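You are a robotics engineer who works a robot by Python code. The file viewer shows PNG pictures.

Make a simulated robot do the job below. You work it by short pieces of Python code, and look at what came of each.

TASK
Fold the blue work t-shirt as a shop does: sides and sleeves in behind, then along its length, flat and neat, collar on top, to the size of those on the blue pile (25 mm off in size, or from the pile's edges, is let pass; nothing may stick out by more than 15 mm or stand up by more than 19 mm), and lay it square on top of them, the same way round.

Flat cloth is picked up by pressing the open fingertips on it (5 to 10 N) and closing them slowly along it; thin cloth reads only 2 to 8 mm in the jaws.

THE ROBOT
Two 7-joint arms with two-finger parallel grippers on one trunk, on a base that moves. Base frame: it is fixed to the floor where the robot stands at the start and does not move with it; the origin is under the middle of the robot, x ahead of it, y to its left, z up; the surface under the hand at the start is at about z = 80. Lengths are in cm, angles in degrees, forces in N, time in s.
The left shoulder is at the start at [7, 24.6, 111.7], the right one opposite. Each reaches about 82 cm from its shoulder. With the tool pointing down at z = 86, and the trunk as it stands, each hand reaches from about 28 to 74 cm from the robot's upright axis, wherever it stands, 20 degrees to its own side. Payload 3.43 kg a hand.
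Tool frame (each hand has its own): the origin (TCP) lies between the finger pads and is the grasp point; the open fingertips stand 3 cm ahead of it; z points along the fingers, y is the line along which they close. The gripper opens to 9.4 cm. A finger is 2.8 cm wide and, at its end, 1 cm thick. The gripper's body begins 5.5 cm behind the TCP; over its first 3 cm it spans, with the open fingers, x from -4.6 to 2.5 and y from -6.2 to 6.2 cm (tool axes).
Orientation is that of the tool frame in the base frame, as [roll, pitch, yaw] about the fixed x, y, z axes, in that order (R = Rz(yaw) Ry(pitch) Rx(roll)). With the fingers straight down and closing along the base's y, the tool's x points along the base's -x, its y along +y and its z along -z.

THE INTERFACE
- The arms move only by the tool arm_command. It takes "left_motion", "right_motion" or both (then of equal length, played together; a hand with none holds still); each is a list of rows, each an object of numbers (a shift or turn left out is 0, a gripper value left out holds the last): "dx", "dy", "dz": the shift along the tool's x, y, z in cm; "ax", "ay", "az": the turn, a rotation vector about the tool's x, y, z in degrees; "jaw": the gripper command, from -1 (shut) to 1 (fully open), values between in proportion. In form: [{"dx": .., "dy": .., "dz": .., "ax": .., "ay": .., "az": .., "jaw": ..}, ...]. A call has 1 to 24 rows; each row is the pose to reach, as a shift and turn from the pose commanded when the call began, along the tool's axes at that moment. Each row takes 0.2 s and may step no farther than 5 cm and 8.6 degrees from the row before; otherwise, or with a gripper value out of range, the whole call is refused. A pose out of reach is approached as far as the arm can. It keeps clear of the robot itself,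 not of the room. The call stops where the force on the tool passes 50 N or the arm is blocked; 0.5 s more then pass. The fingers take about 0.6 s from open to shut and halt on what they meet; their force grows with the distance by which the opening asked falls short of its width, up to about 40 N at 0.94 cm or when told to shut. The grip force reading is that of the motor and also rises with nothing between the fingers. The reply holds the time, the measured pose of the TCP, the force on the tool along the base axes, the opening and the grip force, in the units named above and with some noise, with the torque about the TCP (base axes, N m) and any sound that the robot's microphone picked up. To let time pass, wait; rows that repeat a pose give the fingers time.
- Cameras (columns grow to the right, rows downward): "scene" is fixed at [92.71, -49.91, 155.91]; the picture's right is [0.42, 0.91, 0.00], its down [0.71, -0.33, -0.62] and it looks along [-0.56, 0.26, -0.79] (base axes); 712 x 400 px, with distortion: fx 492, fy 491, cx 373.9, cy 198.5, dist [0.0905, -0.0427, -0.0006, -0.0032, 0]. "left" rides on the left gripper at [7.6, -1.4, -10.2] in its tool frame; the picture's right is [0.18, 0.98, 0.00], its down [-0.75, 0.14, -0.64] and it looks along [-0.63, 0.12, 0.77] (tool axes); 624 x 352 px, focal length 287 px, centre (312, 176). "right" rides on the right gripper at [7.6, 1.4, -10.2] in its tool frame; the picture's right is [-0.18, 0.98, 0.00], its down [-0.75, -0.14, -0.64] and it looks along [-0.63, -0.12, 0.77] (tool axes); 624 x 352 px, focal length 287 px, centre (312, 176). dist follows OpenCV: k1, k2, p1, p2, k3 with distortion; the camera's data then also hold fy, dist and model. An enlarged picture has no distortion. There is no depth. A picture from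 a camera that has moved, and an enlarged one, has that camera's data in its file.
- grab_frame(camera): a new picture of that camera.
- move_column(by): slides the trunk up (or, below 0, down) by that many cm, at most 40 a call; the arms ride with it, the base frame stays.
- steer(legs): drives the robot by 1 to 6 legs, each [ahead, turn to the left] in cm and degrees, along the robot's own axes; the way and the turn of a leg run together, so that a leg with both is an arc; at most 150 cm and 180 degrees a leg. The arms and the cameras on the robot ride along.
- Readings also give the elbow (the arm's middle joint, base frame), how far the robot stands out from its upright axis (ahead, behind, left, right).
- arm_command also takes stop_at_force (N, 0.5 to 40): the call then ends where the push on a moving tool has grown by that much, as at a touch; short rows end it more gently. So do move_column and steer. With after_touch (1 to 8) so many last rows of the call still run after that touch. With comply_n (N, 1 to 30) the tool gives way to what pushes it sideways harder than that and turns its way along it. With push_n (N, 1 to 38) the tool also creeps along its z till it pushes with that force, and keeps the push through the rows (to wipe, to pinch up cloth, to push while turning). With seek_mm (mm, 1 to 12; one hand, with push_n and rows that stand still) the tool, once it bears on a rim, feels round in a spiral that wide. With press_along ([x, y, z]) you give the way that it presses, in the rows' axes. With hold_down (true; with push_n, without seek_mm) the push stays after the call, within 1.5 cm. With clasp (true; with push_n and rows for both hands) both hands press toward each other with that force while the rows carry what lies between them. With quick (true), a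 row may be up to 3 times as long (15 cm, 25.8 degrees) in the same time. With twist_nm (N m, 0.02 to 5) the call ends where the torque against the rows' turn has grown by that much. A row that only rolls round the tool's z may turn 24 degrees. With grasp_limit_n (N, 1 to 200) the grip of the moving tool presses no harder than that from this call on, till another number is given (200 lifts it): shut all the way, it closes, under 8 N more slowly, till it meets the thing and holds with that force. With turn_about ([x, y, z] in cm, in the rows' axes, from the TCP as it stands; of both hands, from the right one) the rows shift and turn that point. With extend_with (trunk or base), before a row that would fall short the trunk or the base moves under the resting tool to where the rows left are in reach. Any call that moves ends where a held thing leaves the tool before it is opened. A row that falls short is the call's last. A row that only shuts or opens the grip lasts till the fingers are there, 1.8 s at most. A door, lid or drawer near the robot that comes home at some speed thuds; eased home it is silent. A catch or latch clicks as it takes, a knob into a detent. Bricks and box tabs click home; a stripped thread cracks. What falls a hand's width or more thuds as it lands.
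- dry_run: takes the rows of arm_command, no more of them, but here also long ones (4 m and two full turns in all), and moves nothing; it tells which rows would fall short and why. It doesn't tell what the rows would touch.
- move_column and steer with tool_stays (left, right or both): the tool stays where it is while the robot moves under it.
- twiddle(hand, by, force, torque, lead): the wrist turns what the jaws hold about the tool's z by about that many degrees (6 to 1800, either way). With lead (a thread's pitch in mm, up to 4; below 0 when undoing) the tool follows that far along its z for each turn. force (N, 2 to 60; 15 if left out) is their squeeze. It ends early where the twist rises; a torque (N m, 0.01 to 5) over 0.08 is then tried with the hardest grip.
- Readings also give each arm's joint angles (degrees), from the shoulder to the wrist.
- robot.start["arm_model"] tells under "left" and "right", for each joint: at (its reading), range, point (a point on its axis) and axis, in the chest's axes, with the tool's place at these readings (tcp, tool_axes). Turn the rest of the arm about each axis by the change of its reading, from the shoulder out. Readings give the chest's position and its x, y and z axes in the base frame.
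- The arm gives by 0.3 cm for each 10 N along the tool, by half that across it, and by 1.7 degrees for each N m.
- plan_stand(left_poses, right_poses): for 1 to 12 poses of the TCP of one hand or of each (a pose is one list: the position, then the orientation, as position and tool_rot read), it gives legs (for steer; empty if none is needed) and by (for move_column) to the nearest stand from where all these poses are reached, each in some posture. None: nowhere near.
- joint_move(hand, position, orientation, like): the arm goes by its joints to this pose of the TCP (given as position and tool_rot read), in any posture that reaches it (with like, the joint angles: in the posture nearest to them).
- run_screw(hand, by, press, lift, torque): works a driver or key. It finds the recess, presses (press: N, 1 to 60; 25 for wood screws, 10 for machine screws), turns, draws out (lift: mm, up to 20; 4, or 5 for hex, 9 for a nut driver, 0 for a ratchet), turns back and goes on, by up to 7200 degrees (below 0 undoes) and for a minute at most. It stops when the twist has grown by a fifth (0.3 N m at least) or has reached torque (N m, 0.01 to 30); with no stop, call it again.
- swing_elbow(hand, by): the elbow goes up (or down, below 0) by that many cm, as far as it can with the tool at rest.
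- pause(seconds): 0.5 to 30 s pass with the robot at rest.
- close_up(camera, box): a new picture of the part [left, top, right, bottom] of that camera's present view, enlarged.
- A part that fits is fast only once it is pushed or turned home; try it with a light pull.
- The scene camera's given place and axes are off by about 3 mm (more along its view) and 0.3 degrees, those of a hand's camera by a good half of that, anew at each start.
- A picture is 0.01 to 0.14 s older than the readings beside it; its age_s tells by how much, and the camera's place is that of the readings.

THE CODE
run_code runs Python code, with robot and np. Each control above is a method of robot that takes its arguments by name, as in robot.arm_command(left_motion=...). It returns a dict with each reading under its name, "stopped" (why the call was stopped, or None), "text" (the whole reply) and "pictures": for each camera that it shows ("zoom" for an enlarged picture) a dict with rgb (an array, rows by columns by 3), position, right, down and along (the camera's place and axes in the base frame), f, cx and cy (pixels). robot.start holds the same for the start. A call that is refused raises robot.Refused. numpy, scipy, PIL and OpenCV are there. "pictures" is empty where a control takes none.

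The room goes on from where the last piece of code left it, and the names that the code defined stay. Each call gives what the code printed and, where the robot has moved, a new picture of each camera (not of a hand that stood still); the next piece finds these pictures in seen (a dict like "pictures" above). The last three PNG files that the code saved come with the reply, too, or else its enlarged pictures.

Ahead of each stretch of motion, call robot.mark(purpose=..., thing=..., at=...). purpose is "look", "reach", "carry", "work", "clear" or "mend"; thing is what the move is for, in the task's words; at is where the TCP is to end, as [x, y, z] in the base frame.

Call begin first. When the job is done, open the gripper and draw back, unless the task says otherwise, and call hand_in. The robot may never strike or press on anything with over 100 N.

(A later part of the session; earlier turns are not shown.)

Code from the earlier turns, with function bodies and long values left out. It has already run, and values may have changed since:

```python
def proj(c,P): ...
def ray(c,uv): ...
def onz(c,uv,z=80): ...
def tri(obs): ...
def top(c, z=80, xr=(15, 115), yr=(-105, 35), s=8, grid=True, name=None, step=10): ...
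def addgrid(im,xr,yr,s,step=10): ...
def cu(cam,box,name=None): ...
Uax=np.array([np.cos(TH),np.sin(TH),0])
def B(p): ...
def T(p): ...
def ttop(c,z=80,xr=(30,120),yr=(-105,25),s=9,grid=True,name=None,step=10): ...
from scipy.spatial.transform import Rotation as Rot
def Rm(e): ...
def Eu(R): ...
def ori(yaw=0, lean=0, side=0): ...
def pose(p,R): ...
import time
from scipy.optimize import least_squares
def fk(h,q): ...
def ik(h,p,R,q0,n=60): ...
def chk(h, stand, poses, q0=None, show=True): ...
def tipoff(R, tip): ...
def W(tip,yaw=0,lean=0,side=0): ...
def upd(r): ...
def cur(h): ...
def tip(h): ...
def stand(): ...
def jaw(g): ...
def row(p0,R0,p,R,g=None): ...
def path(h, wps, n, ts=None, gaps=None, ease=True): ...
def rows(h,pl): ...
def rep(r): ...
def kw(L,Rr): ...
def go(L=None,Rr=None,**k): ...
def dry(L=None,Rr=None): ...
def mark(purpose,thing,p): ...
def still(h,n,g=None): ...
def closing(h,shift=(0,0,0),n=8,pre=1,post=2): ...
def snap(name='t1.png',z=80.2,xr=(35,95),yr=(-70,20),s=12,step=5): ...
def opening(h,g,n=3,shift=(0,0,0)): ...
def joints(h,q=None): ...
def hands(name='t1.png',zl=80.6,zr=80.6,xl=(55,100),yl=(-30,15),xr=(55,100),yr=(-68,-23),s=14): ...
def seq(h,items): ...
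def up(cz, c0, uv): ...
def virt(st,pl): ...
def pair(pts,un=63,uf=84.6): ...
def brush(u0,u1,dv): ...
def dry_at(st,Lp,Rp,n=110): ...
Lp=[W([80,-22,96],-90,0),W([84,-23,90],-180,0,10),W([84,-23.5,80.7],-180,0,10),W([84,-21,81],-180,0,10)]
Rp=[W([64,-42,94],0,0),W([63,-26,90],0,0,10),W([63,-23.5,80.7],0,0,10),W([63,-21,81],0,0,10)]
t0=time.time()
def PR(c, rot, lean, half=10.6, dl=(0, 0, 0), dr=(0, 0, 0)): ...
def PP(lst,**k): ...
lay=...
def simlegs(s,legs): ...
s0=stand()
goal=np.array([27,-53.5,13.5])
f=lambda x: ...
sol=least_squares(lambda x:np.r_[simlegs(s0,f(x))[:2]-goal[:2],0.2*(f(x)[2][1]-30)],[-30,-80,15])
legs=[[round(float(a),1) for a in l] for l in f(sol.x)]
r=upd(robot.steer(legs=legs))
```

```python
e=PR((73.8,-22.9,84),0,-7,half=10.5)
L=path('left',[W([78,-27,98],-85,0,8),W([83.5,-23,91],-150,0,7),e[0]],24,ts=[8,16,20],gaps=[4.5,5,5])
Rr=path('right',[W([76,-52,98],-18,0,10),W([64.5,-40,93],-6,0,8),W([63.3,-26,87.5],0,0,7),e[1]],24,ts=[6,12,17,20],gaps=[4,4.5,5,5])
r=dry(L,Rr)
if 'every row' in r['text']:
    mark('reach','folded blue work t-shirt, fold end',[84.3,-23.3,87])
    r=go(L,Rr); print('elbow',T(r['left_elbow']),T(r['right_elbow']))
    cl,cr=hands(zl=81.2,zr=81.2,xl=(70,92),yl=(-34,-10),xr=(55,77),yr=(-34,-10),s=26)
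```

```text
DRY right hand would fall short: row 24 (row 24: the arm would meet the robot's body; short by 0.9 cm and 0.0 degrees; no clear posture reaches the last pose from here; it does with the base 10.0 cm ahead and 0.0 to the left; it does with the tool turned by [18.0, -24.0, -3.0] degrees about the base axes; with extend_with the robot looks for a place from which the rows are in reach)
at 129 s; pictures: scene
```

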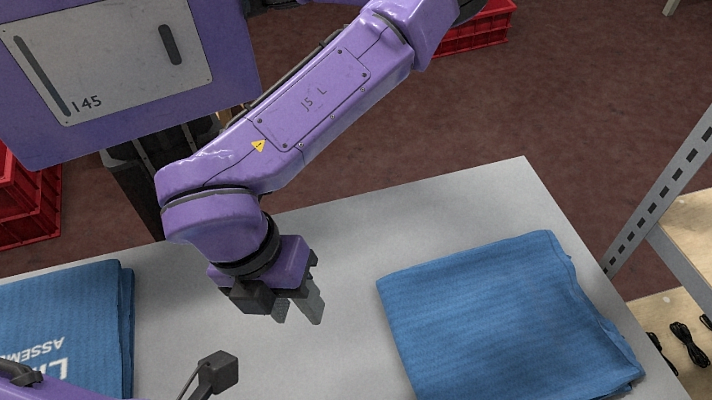

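```python
s0=stand()
tail=[((73.8,-22.9,84),0,-7),((73.8,-22.9,80.7),0,-7),((73.8,-20.8,81),0,-7),((73,-23,100),5,0),((71,-32,115),40,10),((70,-42,117),80,25)]
a,b=PP(tail,half=10.5)
La=[W([78,-27,98],-85,0,8),W([83.5,-23,91],-150,0,7)]+a; Ra=[W([76,-52,98],-18,0,10),W([64.5,-40,93],-6,0,8)]+b
for leg in [(0,4),(0,6),(0,8),(3,4),(3,6),(5,4),(5,6),(6,2)]:
    st=tuple(simlegs(s0,[leg]))+(120,)
    print(leg,np.round(st,1),dry_at(st,La,Ra,100))
```

```text
(0, 4) [ 26.1 -54.5  16.4 120. ] right short: row 5, 6 (row 5: the arm would meet the robot's body; short by 1.6 cm a
(0, 6) [ 26.1 -54.5  18.4 120. ] right short: row 6 (row 6: the arm would meet the other arm; short by 6.3 cm and 3.0
(0, 8) [ 26.1 -54.5  20.4 120. ] left short: row 4, 5 (row 4: the arm would meet the other arm; short by 2.9 cm and 0
(3, 4) [ 29.  -53.7  16.4 120. ] ok
(3, 6) [ 29.  -53.7  18.4 120. ] ok
(5, 4) [ 31.  -53.3  16.4 120. ] ok
(5, 6) [ 30.9 -53.2  18.4 120. ] ok
(6, 2) [ 32.  -53.1  14.4 120. ] right short: row 5 (row 5: the arm would meet the robot's body; short by 1.3 cm and
at 129 s; pictures: scene
```

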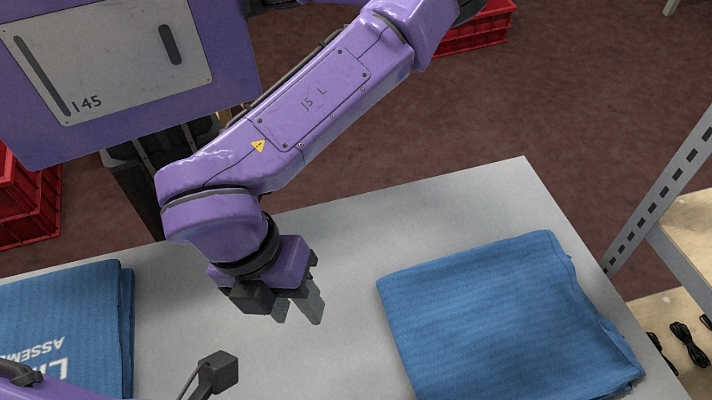

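```python
mark('reach','folded blue work t-shirt, fold end',[84.3,-23.3,87])
r=upd(robot.steer(legs=[[4.5,5.5]])); rep(r)
print('whole',dry_at(stand(),La,Ra,160))
L=path('left',[W([79,-26,98],-85,0,8),W([83.5,-23,91],-150,0,7),e[0]],24,ts=[8,16,20],gaps=[4.5,5,5])
Rr=path('right',[W([78,-48,98],-15,0,10),W([65,-39,93],-6,0,8),W([63.3,-26,87.5],0,0,7),e[1]],24,ts=[6,12,17,20],gaps=[4,4.5,5,5])
r=dry(L,Rr)
if 'every row' in r['text']:
    r=go(L,Rr); print('elbow',T(r['left_elbow']),T(r['right_elbow']))
    cl,cr=hands(zl=81.2,zr=81.2,xl=(70,92),yl=(-34,-10),xr=(55,77),yr=(-34,-10),s=26)
```

```text
t 130.7 stopped None stand [ 30.3 -53.3  18.1 120. ]
left tip [ 73.65 -32.11 100.33] gap 3.54 grip 0.0 F [-0.3, -0.1, 0.1] q [110.5, 22.6, 71.3, 103.3, -53.2, -102.9, 70.5]
right tip [ 92.99 -39.29 100.38] gap 3.48 grip 0.1 F [0.1, -0.7, 0.4] q [112.1, 15.6, 55.5, 67.8, -36.5, -70.0, 98.2]
stops so far: 1
whole ok
DRY every row is in reach
t 136.1 stopped None stand [ 30.4 -53.4  18.1 120.1]
left tip [ 84.34 -22.96  83.99] gap 5.02 grip 0.1 F [-0.4, 0.1, 0.6] q [71.5, 17.1, 96.1, 60.9, -80.1, -102.6, -121.7]
right tip [ 63.33 -22.88  84.03] gap 4.99 grip 0.0 F [0.1, -0.3, 0.3] q [96.2, -18.8, 58.2, 70.8, -55.7, -63.0, 119.2]
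left joints allow a turn about the tool's z of: [50.0, -300.0] | right joints allow a turn about the tool's z of: [50.0, -300.0] | stops so far: 1
elbow [ 53.42 -13.89 111.3 ] [ 66.32 -55.21 121.4 ]
at 136 s; pictures: scene, right, left, t1.png
```

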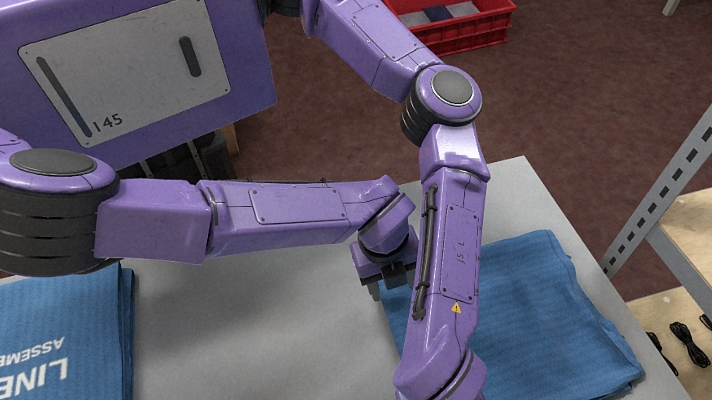

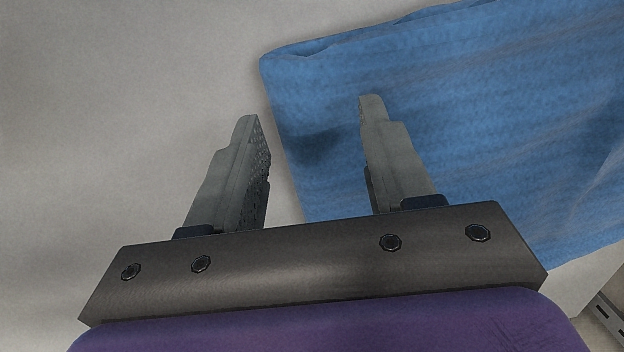

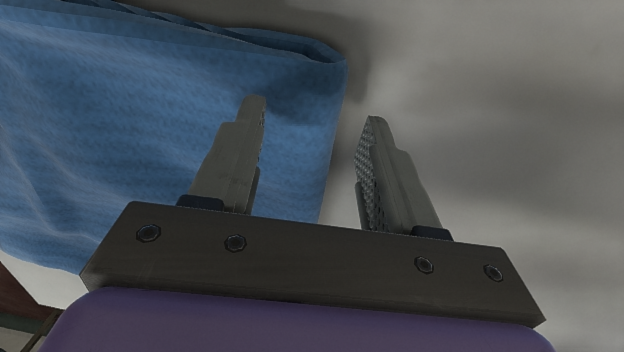

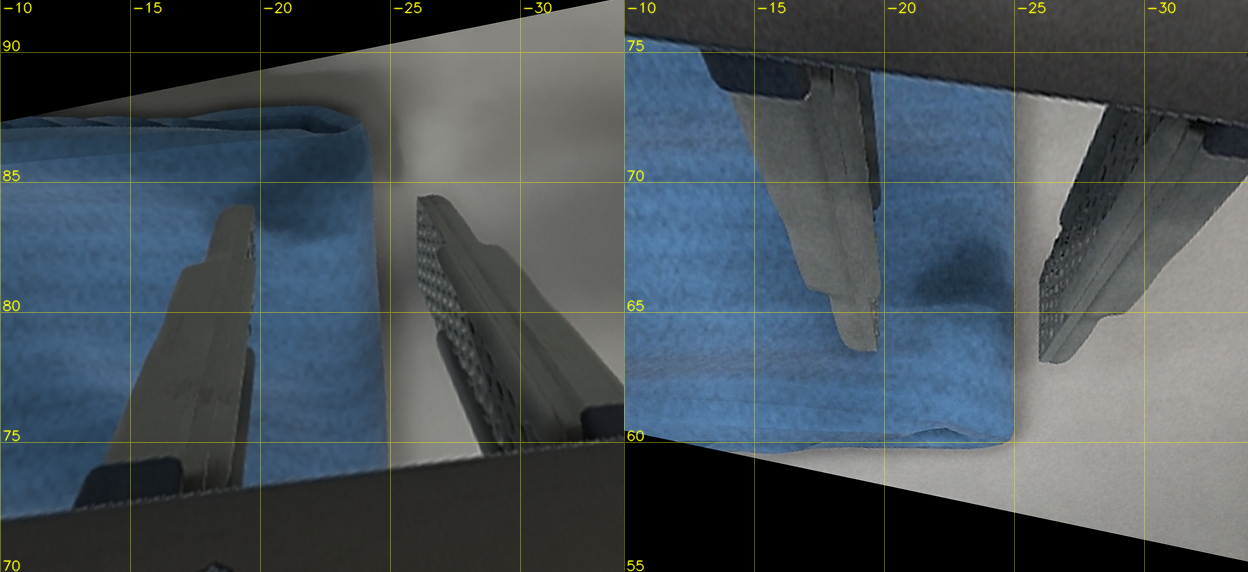

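```python
e=PR((73.8,-22.9,80.85),0,-7,half=10.5,dl=(0,0.4,0),dr=(0,-0.3,0))
L=path('left',[e[0]],3); Rr=path('right',[e[1]],3)
mark('reach','folded blue work t-shirt, fold end',[84.3,-21.1,83.9])
r=go(L,Rr)
if r['stopped'] is None:
    r=go(closing('left',(0,2.1,0.25),n=8,pre=3,post=1),closing('right',(0,2.1,0.25),n=8,pre=3,post=1),push_n=8)
    a=cu('left',[200,0,440,170],'z1'); b=cu('right',[190,10,430,180],'z2')
```

```text
t 137.4 stopped None stand [ 30.4 -53.4  18.1 120. ]
left tip [ 84.29 -22.56  80.93] gap 5.02 grip 0.0 F [0.0, -0.4, 1.8] q [69.0, 15.9, 95.5, 57.3, -83.4, -98.3, -125.0]
right tip [ 63.31 -23.2   80.88] gap 4.99 grip 0.0 F [0.7, -0.3, 1.6] q [90.2, -18.6, 58.2, 68.5, -61.8, -63.2, 119.7]
left joints allow a turn about the tool's z of: [40.0, -300.0] | right joints allow a turn about the tool's z of: [50.0, -290.0] | stops so far: 1
t 140.2 stopped None stand [ 30.2 -53.5  18.1 120. ]
left tip [ 84.25 -20.49  80.87] gap 0.73 grip 33.8 F [-2.2, -2.1, 7.6] q [69.3, 17.6, 95.3, 56.3, -82.9, -96.9, -128.2]
right tip [ 63.27 -21.19  80.81] gap 0.65 grip 33.2 F [1.5, -2.3, 7.3] q [88.0, -22.5, 58.2, 61.2, -59.9, -64.6, 117.4]
left joints allow a turn about the tool's z of: [40.0, -300.0] | right joints allow a turn about the tool's z of: [50.0, -290.0] | stops so far: 1
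at 141 s; pictures: scene, right, left, z1.png, z2.png
```

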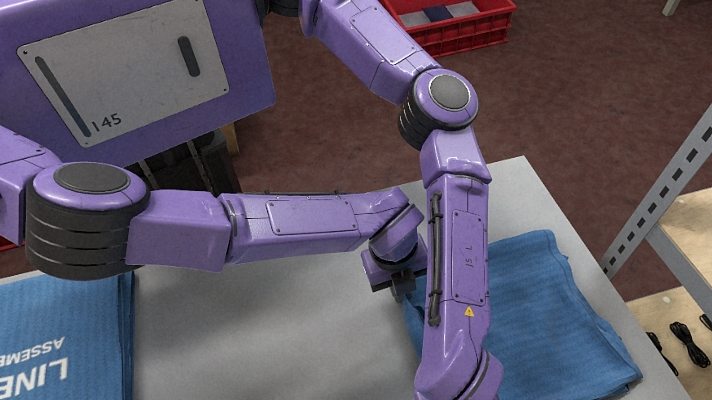

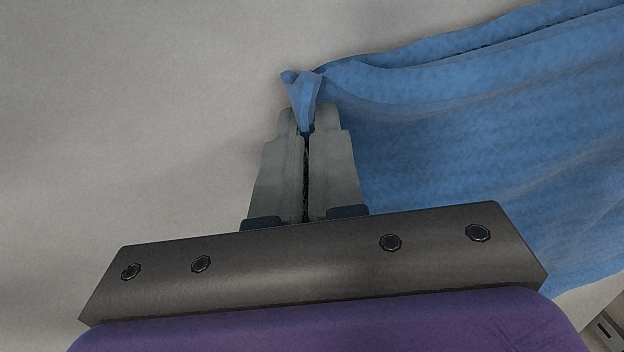

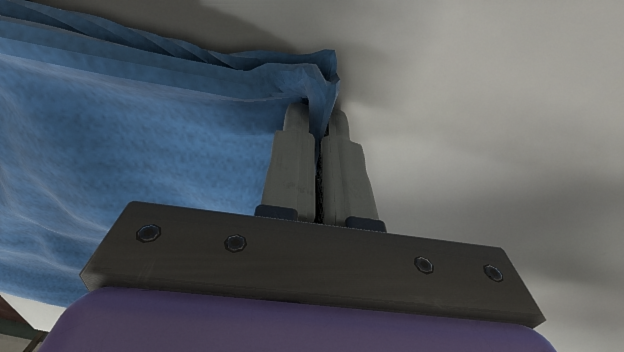

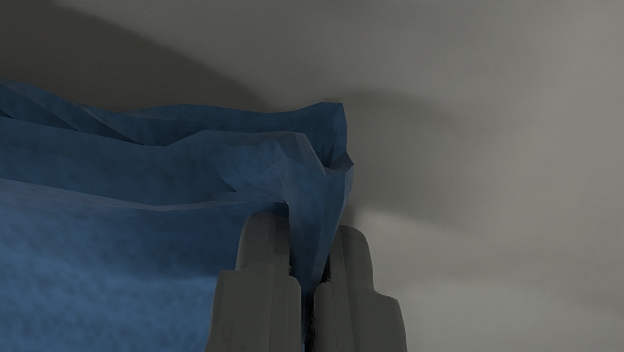

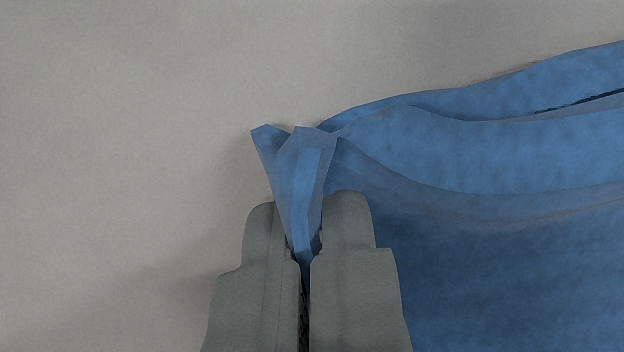

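```python
a,b=PP([((73.8,-21.6,88),0,-4),((73.6,-24,100),2,0),((72.5,-30,112),22,7),((71,-37,118),55,15),((70,-42,119.5),82,22)],half=10.5)
ts=[1.3,3,5.2,7.6,10]
L=path('left',a,22,ts=ts); Rr=path('right',b,22,ts=ts)
r=dry(L,Rr)
def steps(pl,h):
    p,R=cur(h); m=[0,0]
    for q,Q,_ in pl:
        m=[max(m[0],np.linalg.norm(q-p)),max(m[1],np.degrees(Rot.from_matrix(R.T@Q).magnitude()))]; p,R=q,Q
    return np.round(m,1)
print(steps(L,'left'),steps(Rr,'right'))
if 'every row' in r['text']:
    mark('carry','folded blue work t-shirt',L[-1][0])
    r=go(L,Rr); print('elbow',T(r['left_elbow']),T(r['right_elbow']))
```

```text
DRY every row is in reach
[3.6 7.6] [4.  7.6]
t 147.7 stopped None stand [ 30.4 -53.4  18.1 120. ]
left tip [ 71.55 -31.61 119.07] gap 0.7 grip 31.7 F [-0.1, -0.9, -1.2] q [130.6, 42.1, 80.7, 113.7, -42.4, -95.3, -16.0]
right tip [ 69.06 -52.06 119.33] gap 0.62 grip 31.2 F [1.3, 0.0, -0.8] q [120.4, 37.5, 99.7, 123.4, -20.8, -138.8, 75.1]
left joints allow a turn about the tool's z of: [200.0, -220.0] | right joints allow a turn about the tool's z of: [140.0, -270.0] | stops so far: 1
elbow [ 41.19  -5.79 134.9 ] [ 69.5  -82.53 132.9 ]
at 148 s; pictures: scene, right, left
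```

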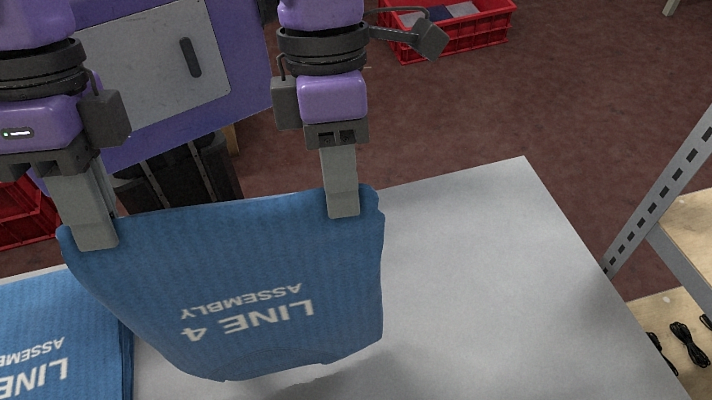

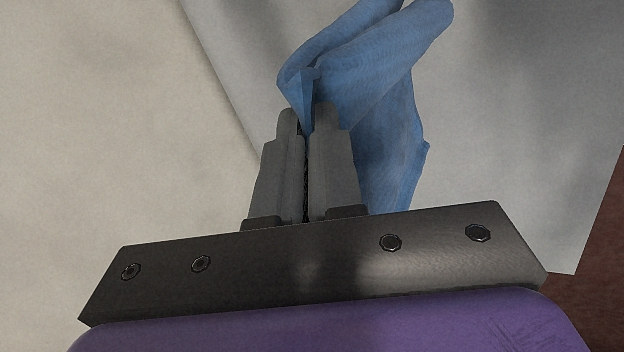

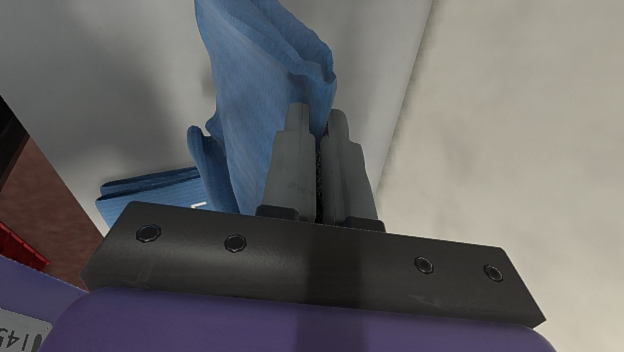

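```python
zs=cu('scene',[40,170,400,400],'z1')
zl=cu('left',[130,0,400,215],'z2')
zr=cu('right',[250,0,520,215],'z3')
for n in ('left','right'): print(n,T(seen[n]['position']))
```

```text
left [ 66.41 -23.23 130.88]
right [ 61.88 -58.64 131.12]
at 148 s; pictures: z1.png, z2.png, z3.png
```

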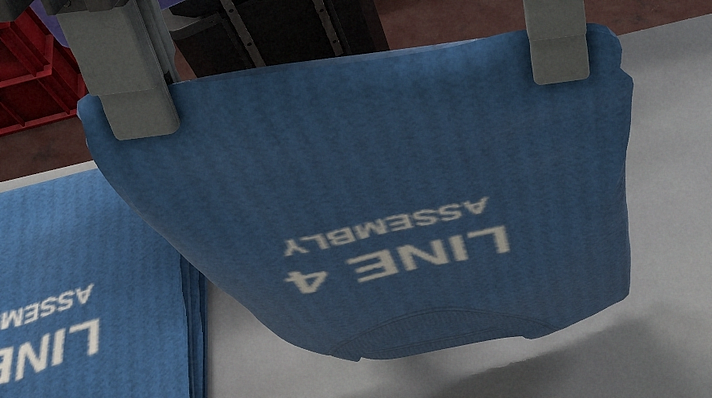

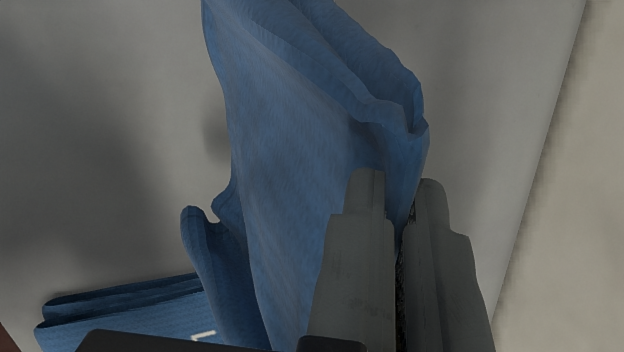

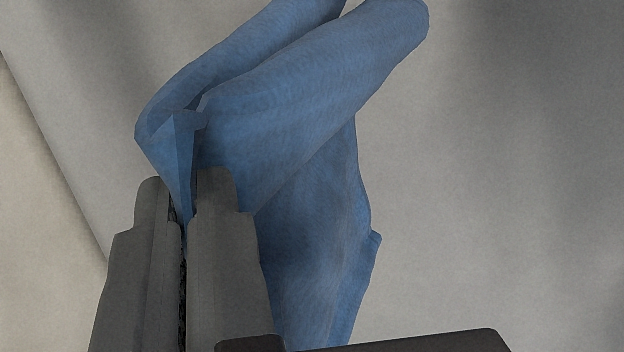

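```python
for z in (86,88,90):
    print(z,'neck/shoulder',T(onz(zs,[(359,360),(528,338),(628,295),(330,356)],z)).tolist())
print('right corner',T(onz(zr,[(420,15),(378,238)],89)), 'far right corner from left cam',T(onz(zl,[(190,207),(215,207)],89)))
print(tri([(zr,(422,12)),(zl,(190,208))]), T(tri([(zr,(422,12)),(zl,(190,208))])[0]))
s0=stand()
for leg in [(-20.5,-31),(-20,-27),(-22,-28)]:
    Q=tuple(simlegs(s0,[leg]))+(120,)
    lay=[((56,-62,119.5),52,22),((72,-74,119.5),82,30),((84,-77.7,118),90,36),((83,-77.7,113.5),90,36),((68,-77.7,106),90,35),((58,-77.7,96),90,30),((50,-77.7,88),90,25),((46,-77.7,85.5),90,22),((40,-77.7,85),90,10)]
    print(leg,np.round(Q,1),dry_at(Q,*PP(lay,half=10.4),n=130))
```

```text
86 neck/shoulder [[70.76214659481236, -49.59385961203603, 86.0], [73.02892345161735, -36.157725588344476, 86.0], [71.9551327761671, -27.22425496025319, 86.0], [69.75042164804671, -51.79581017713845, 86.0]]
88 neck/shoulder [[71.56111220873669, -49.22481323340877, 88.0], [73.76304063593777, -36.1730629609314, 88.0], [72.71996919022435, -27.49516294156822, 88.0], [70.57833090227331, -51.363769933109886, 88.0]]
90 neck/shoulder [[72.36007782266104, -48.85576685478151, 90.0], [74.49715782025818, -36.18840033351832, 90.0], [73.48480560428155, -27.766070922883255, 90.0], [71.40624015649992, -50.93172968908133, 90.0]]
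right corner [[ 63.49 -49.43  89.  ]
 [ 67.84 -29.94  89.  ]] far right corner from left cam [[ 64.19 -48.84  89.  ]
 [ 66.4  -49.26  89.  ]]
(array([ 56.35, -57.74,  88.11]), [array([-5.5,  0.8]), array([-4.1,  0.3])]) [ 63.75 -49.45  88.11]
(-20.5, -31) [ 10.2 -54.3 -12.9 120. ] ok
(-20, -27) [ 10.6 -55.   -8.9 120. ] left short: row 3 (row 3: the arm is stretched; short by 0.6 cm and 1.0 degrees; another posture of the arm reache
(-22, -28) [  8.7 -54.9  -9.9 120. ] left short: row 3 (row 3: the arm is stretched; short by 2.0 cm and 2.0 degrees; another posture of the arm reache
at 148 s; pictures: scene
```

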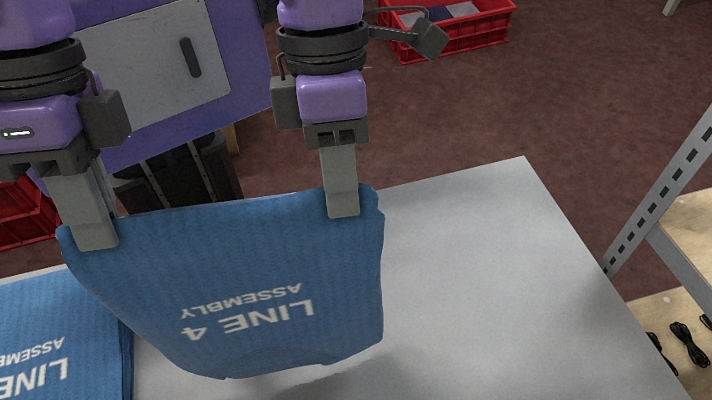

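```python
mark('carry','folded blue work t-shirt',[81.5,-67.3,120])
r=upd(robot.steer(legs=[[-20,-31.5]])); rep(r)
tl,tr=tip('left'),tip('right'); cc=(tl+tr)/2; print('centre',cc,'half',np.linalg.norm(tl-tr)/2,'rot',np.degrees(np.arctan2(*(tl-tr)[1::-1])))
a,b=PP([((68,-73,119.3),76,34),((83,-77.7,117),90,44)],half=10.4)
L=path('left',a,13,ts=[1,1.9]); Rr=path('right',b,13,ts=[1,1.9])
r=dry(L,Rr); print(steps(L,'left'),steps(Rr,'right'))
if 'every row' in r['text']:
    r=go(L,Rr); print('elbow',T(r['left_elbow']),T(r['right_elbow']))
```

```text
t 150.8 stopped None stand [ 10.5 -54.3 -13.9 120. ]
left tip [ 56.86 -57.68 119.21] gap 0.7 grip 32.2 F [-0.8, -0.9, -1.0] q [130.8, 42.0, 80.6, 113.6, -42.2, -95.3, -15.7]
right tip [ 43.91 -73.64 119.39] gap 0.62 grip 31.3 F [0.7, -0.5, -1.0] q [120.6, 37.5, 99.6, 123.6, -21.0, -138.7, 75.0]
stops so far: 1
centre [ 50.39 -65.66 119.3 ] half 10.278677281295074 rot 50.97042673425093
DRY every row is in reach
[2.5 4.9] [3.8 4.9]
t 154.5 stopped None stand [ 10.6 -54.2 -13.9 120. ]
left tip [ 83.09 -67.24 116.86] gap 0.68 grip 31.2 F [-1.2, -1.5, -0.9] q [116.3, 3.1, 66.3, 54.9, -73.2, -81.0, 1.1]
right tip [ 83.05 -88.11 116.84] gap 0.62 grip 30.8 F [0.8, -1.1, 1.2] q [87.3, 19.0, 123.4, 53.7, -99.3, -85.0, -50.5]
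left joints allow a turn about the tool's z of: [170.0, -180.0] | right joints allow a turn about the tool's z of: [220.0, -120.0] | stops so far: 1
elbow [ 48.79 -39.47 131.8 ] [ 37.1  -93.49 120.3 ]
at 155 s; pictures: scene, right, left
```

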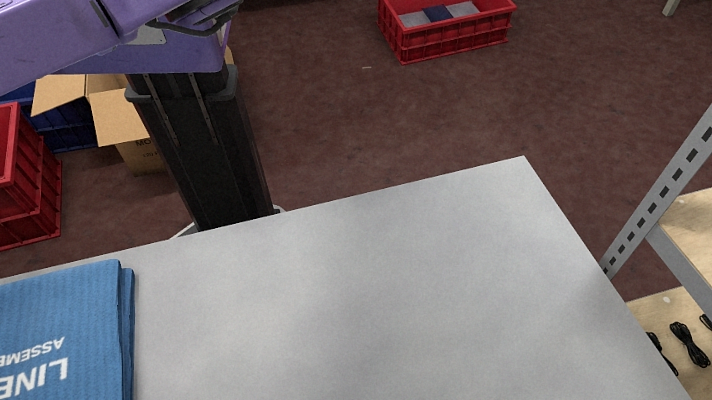

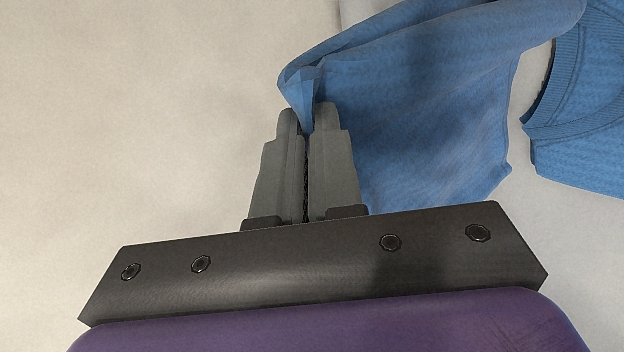

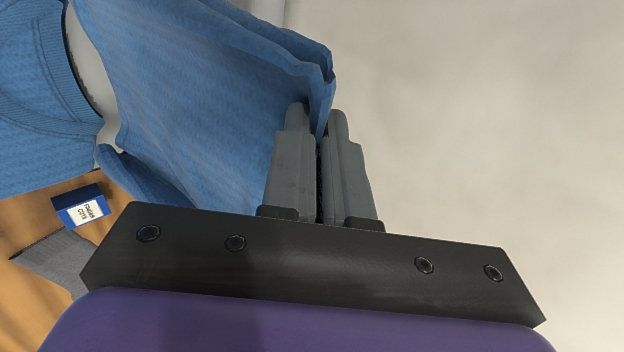

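```python
cl,cr=hands(zl=86,zr=86,xl=(62,98),yl=(-98,-58),xr=(62,98),yr=(-98,-58),s=16)
zl=cu('left',[0,0,260,220],'z2'); zr=cu('right',[400,0,624,210],'z3')
p,e=tri([(cr,(583,12)),(cl,(100,146))]); print('right hem corner',T(p),e)
```

```text
right hem corner [ 77.24 -85.55  86.43] [array([-7.3,  0.4]), array([-4.8,  1. ])]
at 157 s; pictures: t1.png, z2.png, z3.png
```

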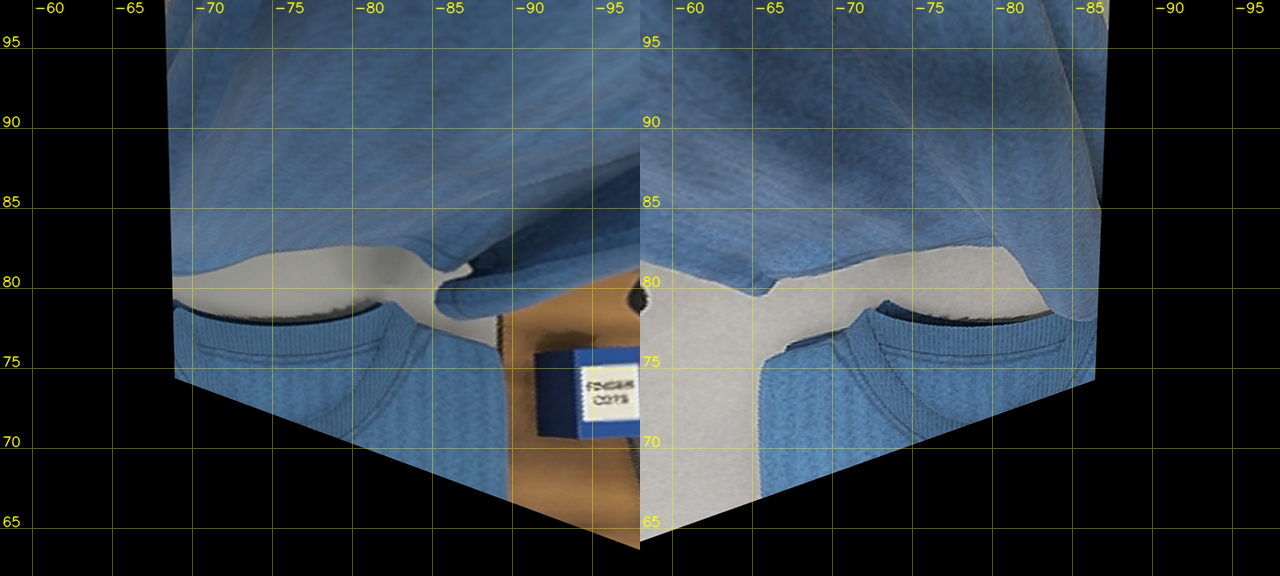

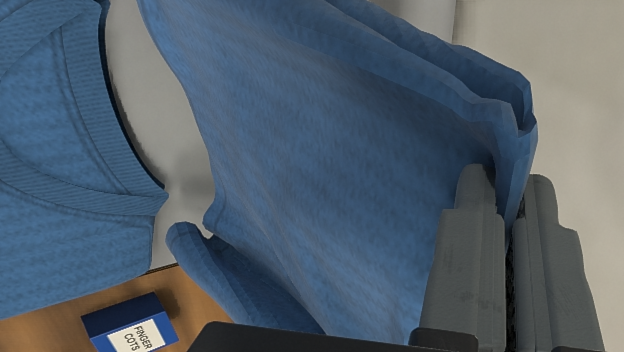

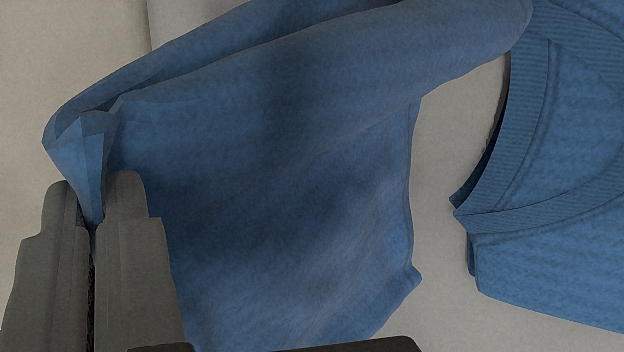

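```python
def HH(u,v,z,tilt,lean,half=10.4):
    out=[]
    Rx=Rot.from_rotvec(np.radians(tilt)*Uax).as_matrix()
    for sg,yaw in ((1,-90),(-1,90)):
        R=Rx@ori(yaw,lean,0); t=np.array([u,v+sg*half*np.cos(np.radians(tilt)),z+sg*half*np.sin(np.radians(tilt))]); out.append((tipoff(R,t),R))
    return out
def HP(lst,**k):
    a=[HH(*x,**k) for x in lst]; return [x[0] for x in a],[x[1] for x in a]
a,b=HP([(85.5,-83,113.5,4,46),(86,-82.5,110.7,6,46),(85.8,-78.5,109.6,6,46),(84,-75,109,4,46),(79,-76,108,1,44)])
ts=[2,3,4.6,6.3,8]
L=path('left',a,17,ts=ts); Rr=path('right',b,17,ts=ts)
r=dry(L,Rr); print(steps(L,'left'),steps(Rr,'right'))
if 'every row' in r['text']:
    mark('carry','folded blue work t-shirt',L[-1][0])
    r=go(L,Rr); print('elbow',T(r['left_elbow']),T(r['right_elbow']))
    cl,cr=hands(zl=81,zr=81,xl=(62,98),yl=(-98,-58),xr=(62,98),yr=(-98,-58),s=16)
```

```text
DRY left hand would fall short: row 5, 6, 7 (row 5: joint 2 at its end (1 is at the shoulder); short by 1.1 cm and 1.0 degrees; another posture of the arm reaches the last pose; with extend_with the robot looks for a place from which the rows are in reach)
[1.8 1.1] [2.  1.1]
at 157 s; pictures: scene
```

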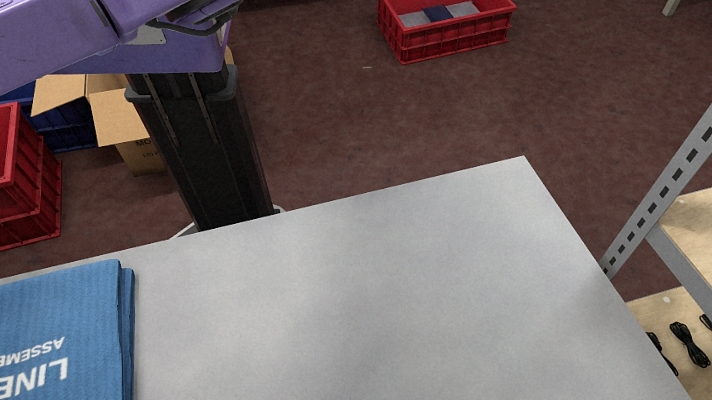

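```python
a,b=HP([(85,-82,113.5,4,52),(85.3,-81.8,110.7,6,52),(85.3,-78,109.6,6,51),(83.8,-74.5,109,4,48),(79,-76,108,1,45)])
L=path('left',a,16,ts=ts); Rr=path('right',b,16,ts=ts)
r=dry(L,Rr); print(steps(L,'left'),steps(Rr,'right'))
if 'every row' in r['text']:
    mark('carry','folded blue work t-shirt',L[-1][0])
    r=go(L,Rr); print('elbow',T(r['left_elbow']),T(r['right_elbow']))
    cl,cr=hands(zl=81,zr=81,xl=(62,98),yl=(-98,-58),xr=(62,98),yr=(-98,-58),s=16)
```

```text
DRY every row is in reach
[1.7 2.3] [2.  2.3]
t 161.1 stopped None stand [ 10.6 -54.2 -13.9 120. ]
left tip [ 79.02 -65.6  108.19] gap 0.68 grip 32.4 F [-0.9, -1.5, -0.9] q [117.0, 9.1, 58.9, 76.9, -82.9, -76.0, 18.5]
right tip [ 79.07 -86.41 107.83] gap 0.62 grip 31.0 F [1.3, -0.5, 1.4] q [77.1, 32.2, 115.4, 77.2, -103.7, -75.8, -39.9]
left joints allow a turn about the tool's z of: [190.0, -160.0] | right joints allow a turn about the tool's z of: [220.0, -130.0] | stops so far: 1
elbow [ 49.47 -36.35 131.8 ] [ 33.08 -98.69 115.4 ]
at 162 s; pictures: scene, right, left, t1.png
```

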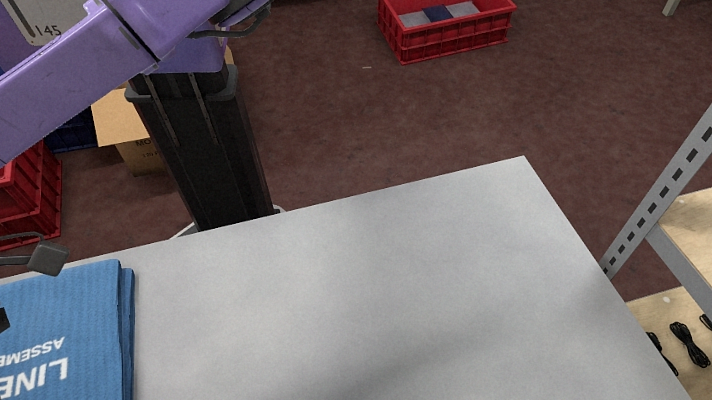

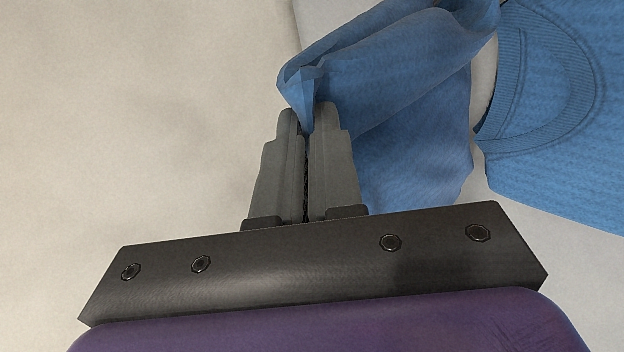

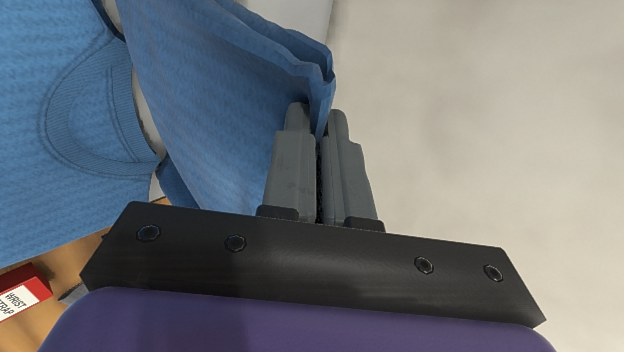

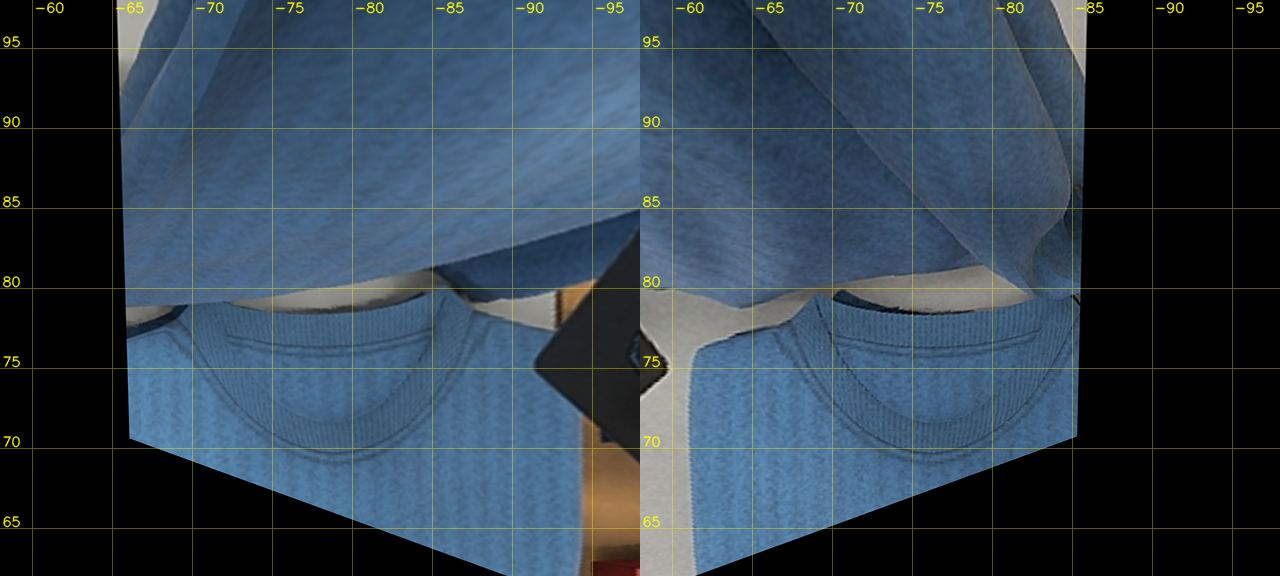

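```python
zr=cu('right',[300,0,540,150],'z1'); zl=cu('left',[100,100,260,215],'z2'); zl2=cu('left',[100,0,350,140],'z3')
print(T(cl['position']),T(cr['position']))
```

```text
[ 68.59 -58.18 116.67] [ 68.67 -94.24 115.98]
at 162 s; pictures: z1.png, z2.png, z3.png
```

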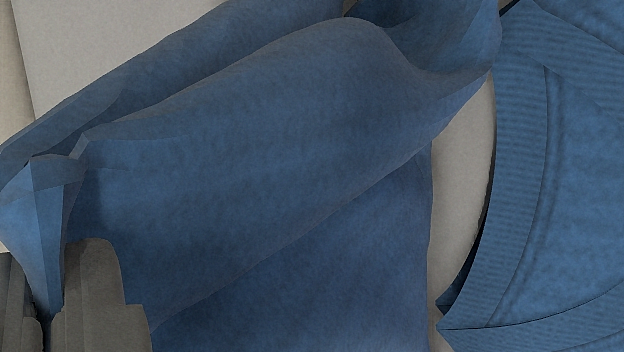

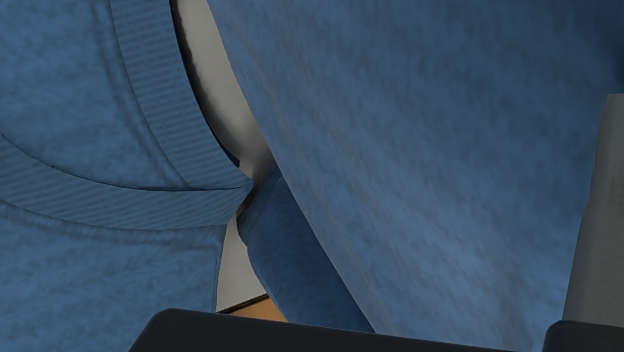

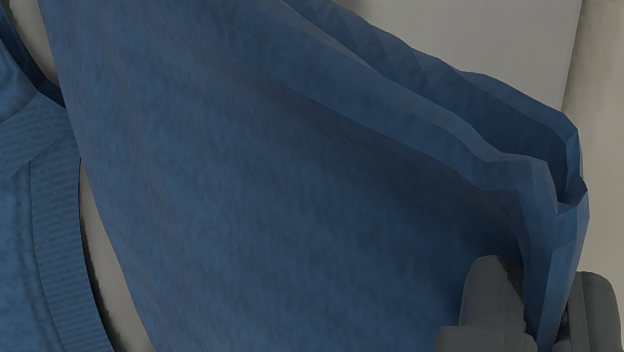

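```python
a,b=HP([(72,-75.6,104.5,0,42),(64,-75.6,99,0,38),(57.5,-76,94,0,33)])
L=path('left',a,11,ts=[1,2,3]); Rr=path('right',b,11,ts=[1,2,3])
r=dry(L,Rr); print(steps(L,'left'),steps(Rr,'right'))
if 'every row' in r['text']:
    mark('carry','folded blue work t-shirt',L[-1][0])
    r=go(L,Rr); print('elbow',T(r['left_elbow']),T(r['right_elbow']))
    cl,cr=hands(zl=84.5,zr=84.5,xl=(50,90),yl=(-98,-58),xr=(50,90),yr=(-98,-58),s=16)
```

```text
DRY every row is in reach
[3.2 1.5] [3.3 1.5]
t 164.4 stopped None stand [ 10.6 -54.3 -13.9 120. ]
left tip [ 57.42 -65.62  94.09] gap 0.68 grip 31.3 F [-0.5, -1.5, -0.2] q [117.6, 4.5, 55.1, 109.5, -82.9, -78.1, 53.7]
right tip [ 57.56 -86.46  93.94] gap 0.62 grip 31.9 F [1.6, -1.0, 0.9] q [60.1, 63.3, 108.8, 122.4, -107.4, -78.6, -19.7]
left joints allow a turn about the tool's z of: [220.0, -120.0] | right joints allow a turn about the tool's z of: [190.0, -150.0] | stops so far: 1
elbow [ 48.96 -38.54 132.  ] [  19.1  -107.09  113.1 ]
at 165 s; pictures: scene, right, left, t1.png
```

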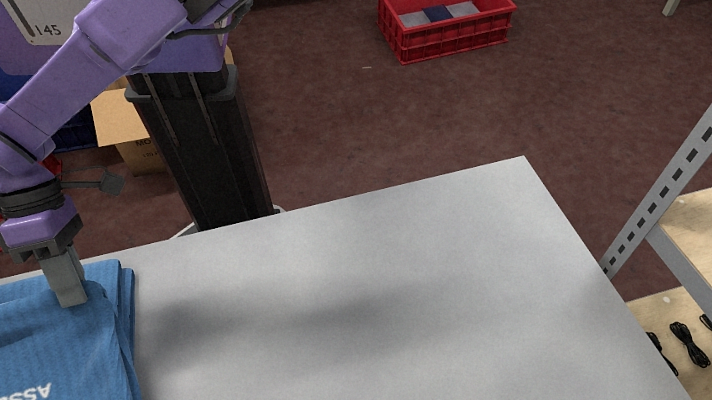

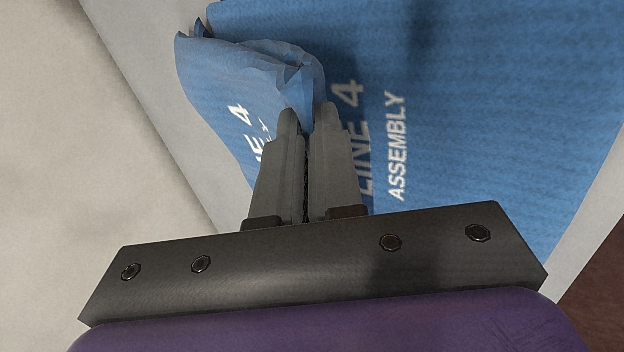

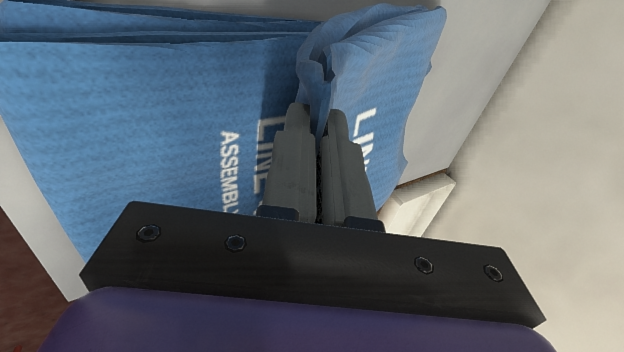

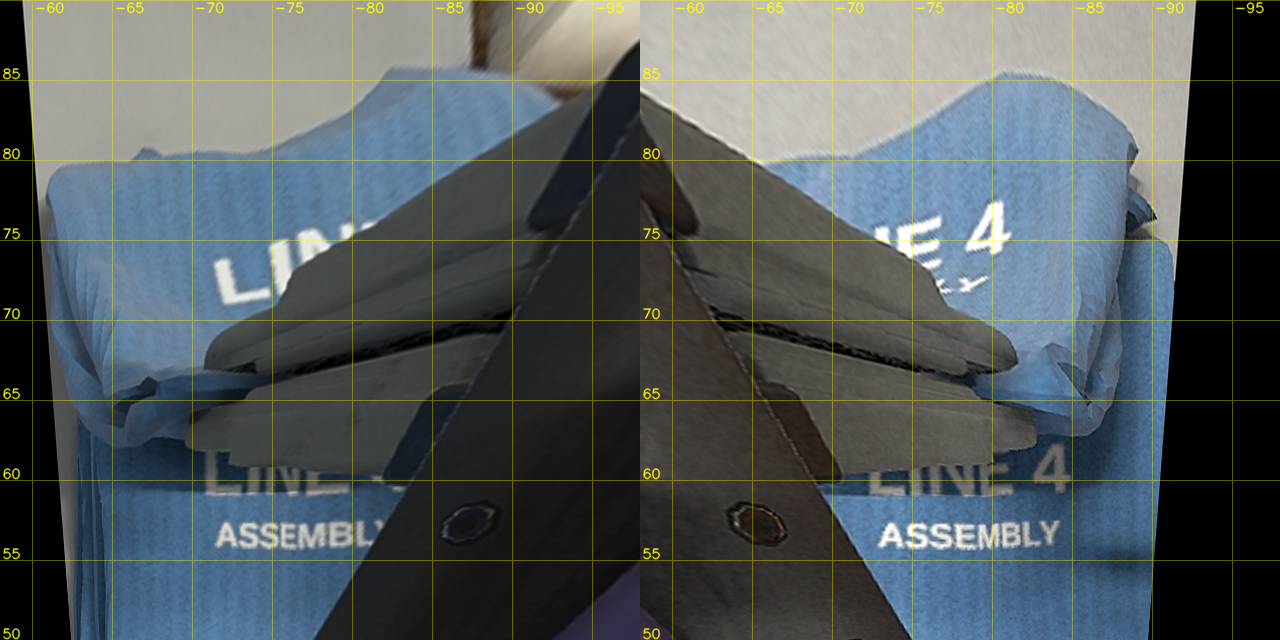

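```python
zr=cu('right',[150,0,360,150],'z1'); zl=cu('left',[280,0,470,210],'z2')
print(T(cl['position']),T(cr['position']))
for n,a,b in [('4',(241,112),None)]: pass
zs=cu('scene',[0,250,180,400],'z3')
```

```text
[ 49.08 -58.06 104.48] [ 49.08 -94.03 104.21]
at 165 s; pictures: z1.png, z2.png, z3.png
```

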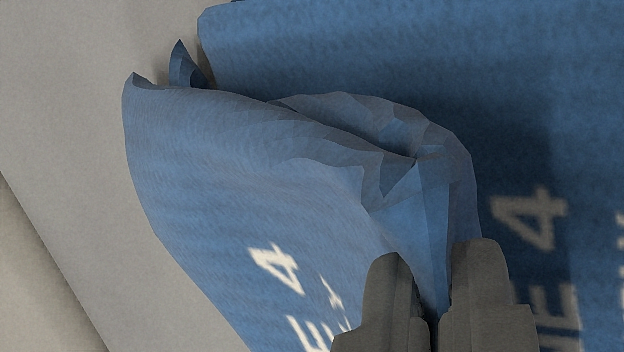

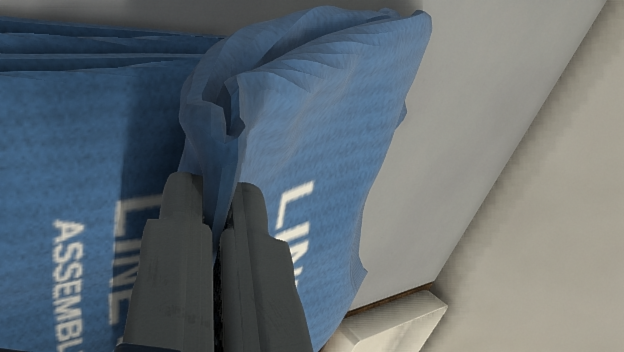

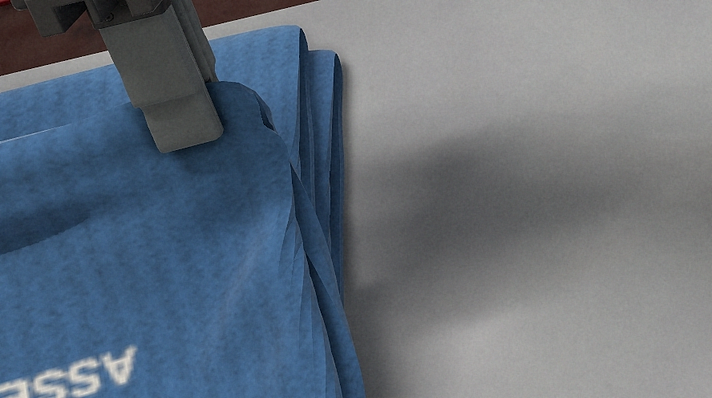

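```python
def HH(u,v,z,tilt,lean,half=10.4,yaw=0):
    out=[]; Rz=Rot.from_euler('z',yaw,degrees=True).as_matrix()
    for sg,y in ((1,-90),(-1,90)):
        R=Rz@ori(y,lean,0); t=np.array([u,v,z])+Rz@np.array([0,sg*half,0]); out.append((tipoff(R,t),R))
    return out
w=[HH(54,-77.6,91.6,0,31,yaw=-2),HH(50,-78.6,88.6,0,28,yaw=-3),HH(47.2,-78.2,86.3,0,26,yaw=-1)]
L=path('left',[x[0] for x in w],8,ts=[1,2,3]); Rr=path('right',[x[1] for x in w],8,ts=[1,2,3])
r=dry(L,Rr); print(steps(L,'left'),steps(Rr,'right'))
if 'every row' in r['text']:
    mark('carry','folded blue work t-shirt',L[-1][0])
    r=go(L,Rr); print('elbow',T(r['left_elbow']),T(r['right_elbow']))
    cl,cr=hands(zl=84.8,zr=84.8,xl=(38,84),yl=(-98,-58),xr=(38,84),yr=(-98,-58),s=16)
```

```text
DRY every row is in reach
[2.2 1.4] [2.4 1.4]
t 167.7 stopped None stand [ 10.6 -54.3 -13.9 120. ]
left tip [ 47.38 -67.85  86.31] gap 0.68 grip 31.4 F [0.1, -1.9, 0.4] q [109.2, -7.0, 54.5, 109.8, -84.8, -76.6, 65.6]
right tip [ 47.01 -88.6   86.41] gap 0.62 grip 31.3 F [1.5, -0.9, 1.7] q [50.0, 77.9, 103.7, 132.9, -114.9, -69.8, -18.9]
left joints allow a turn about the tool's z of: [230.0, -100.0] | right joints allow a turn about the tool's z of: [190.0, -150.0] | stops so far: 1
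elbow [ 48.46 -44.36 127.7 ] [  11.83 -108.5   114.91]
at 168 s; pictures: scene, right, left, t1.png
```

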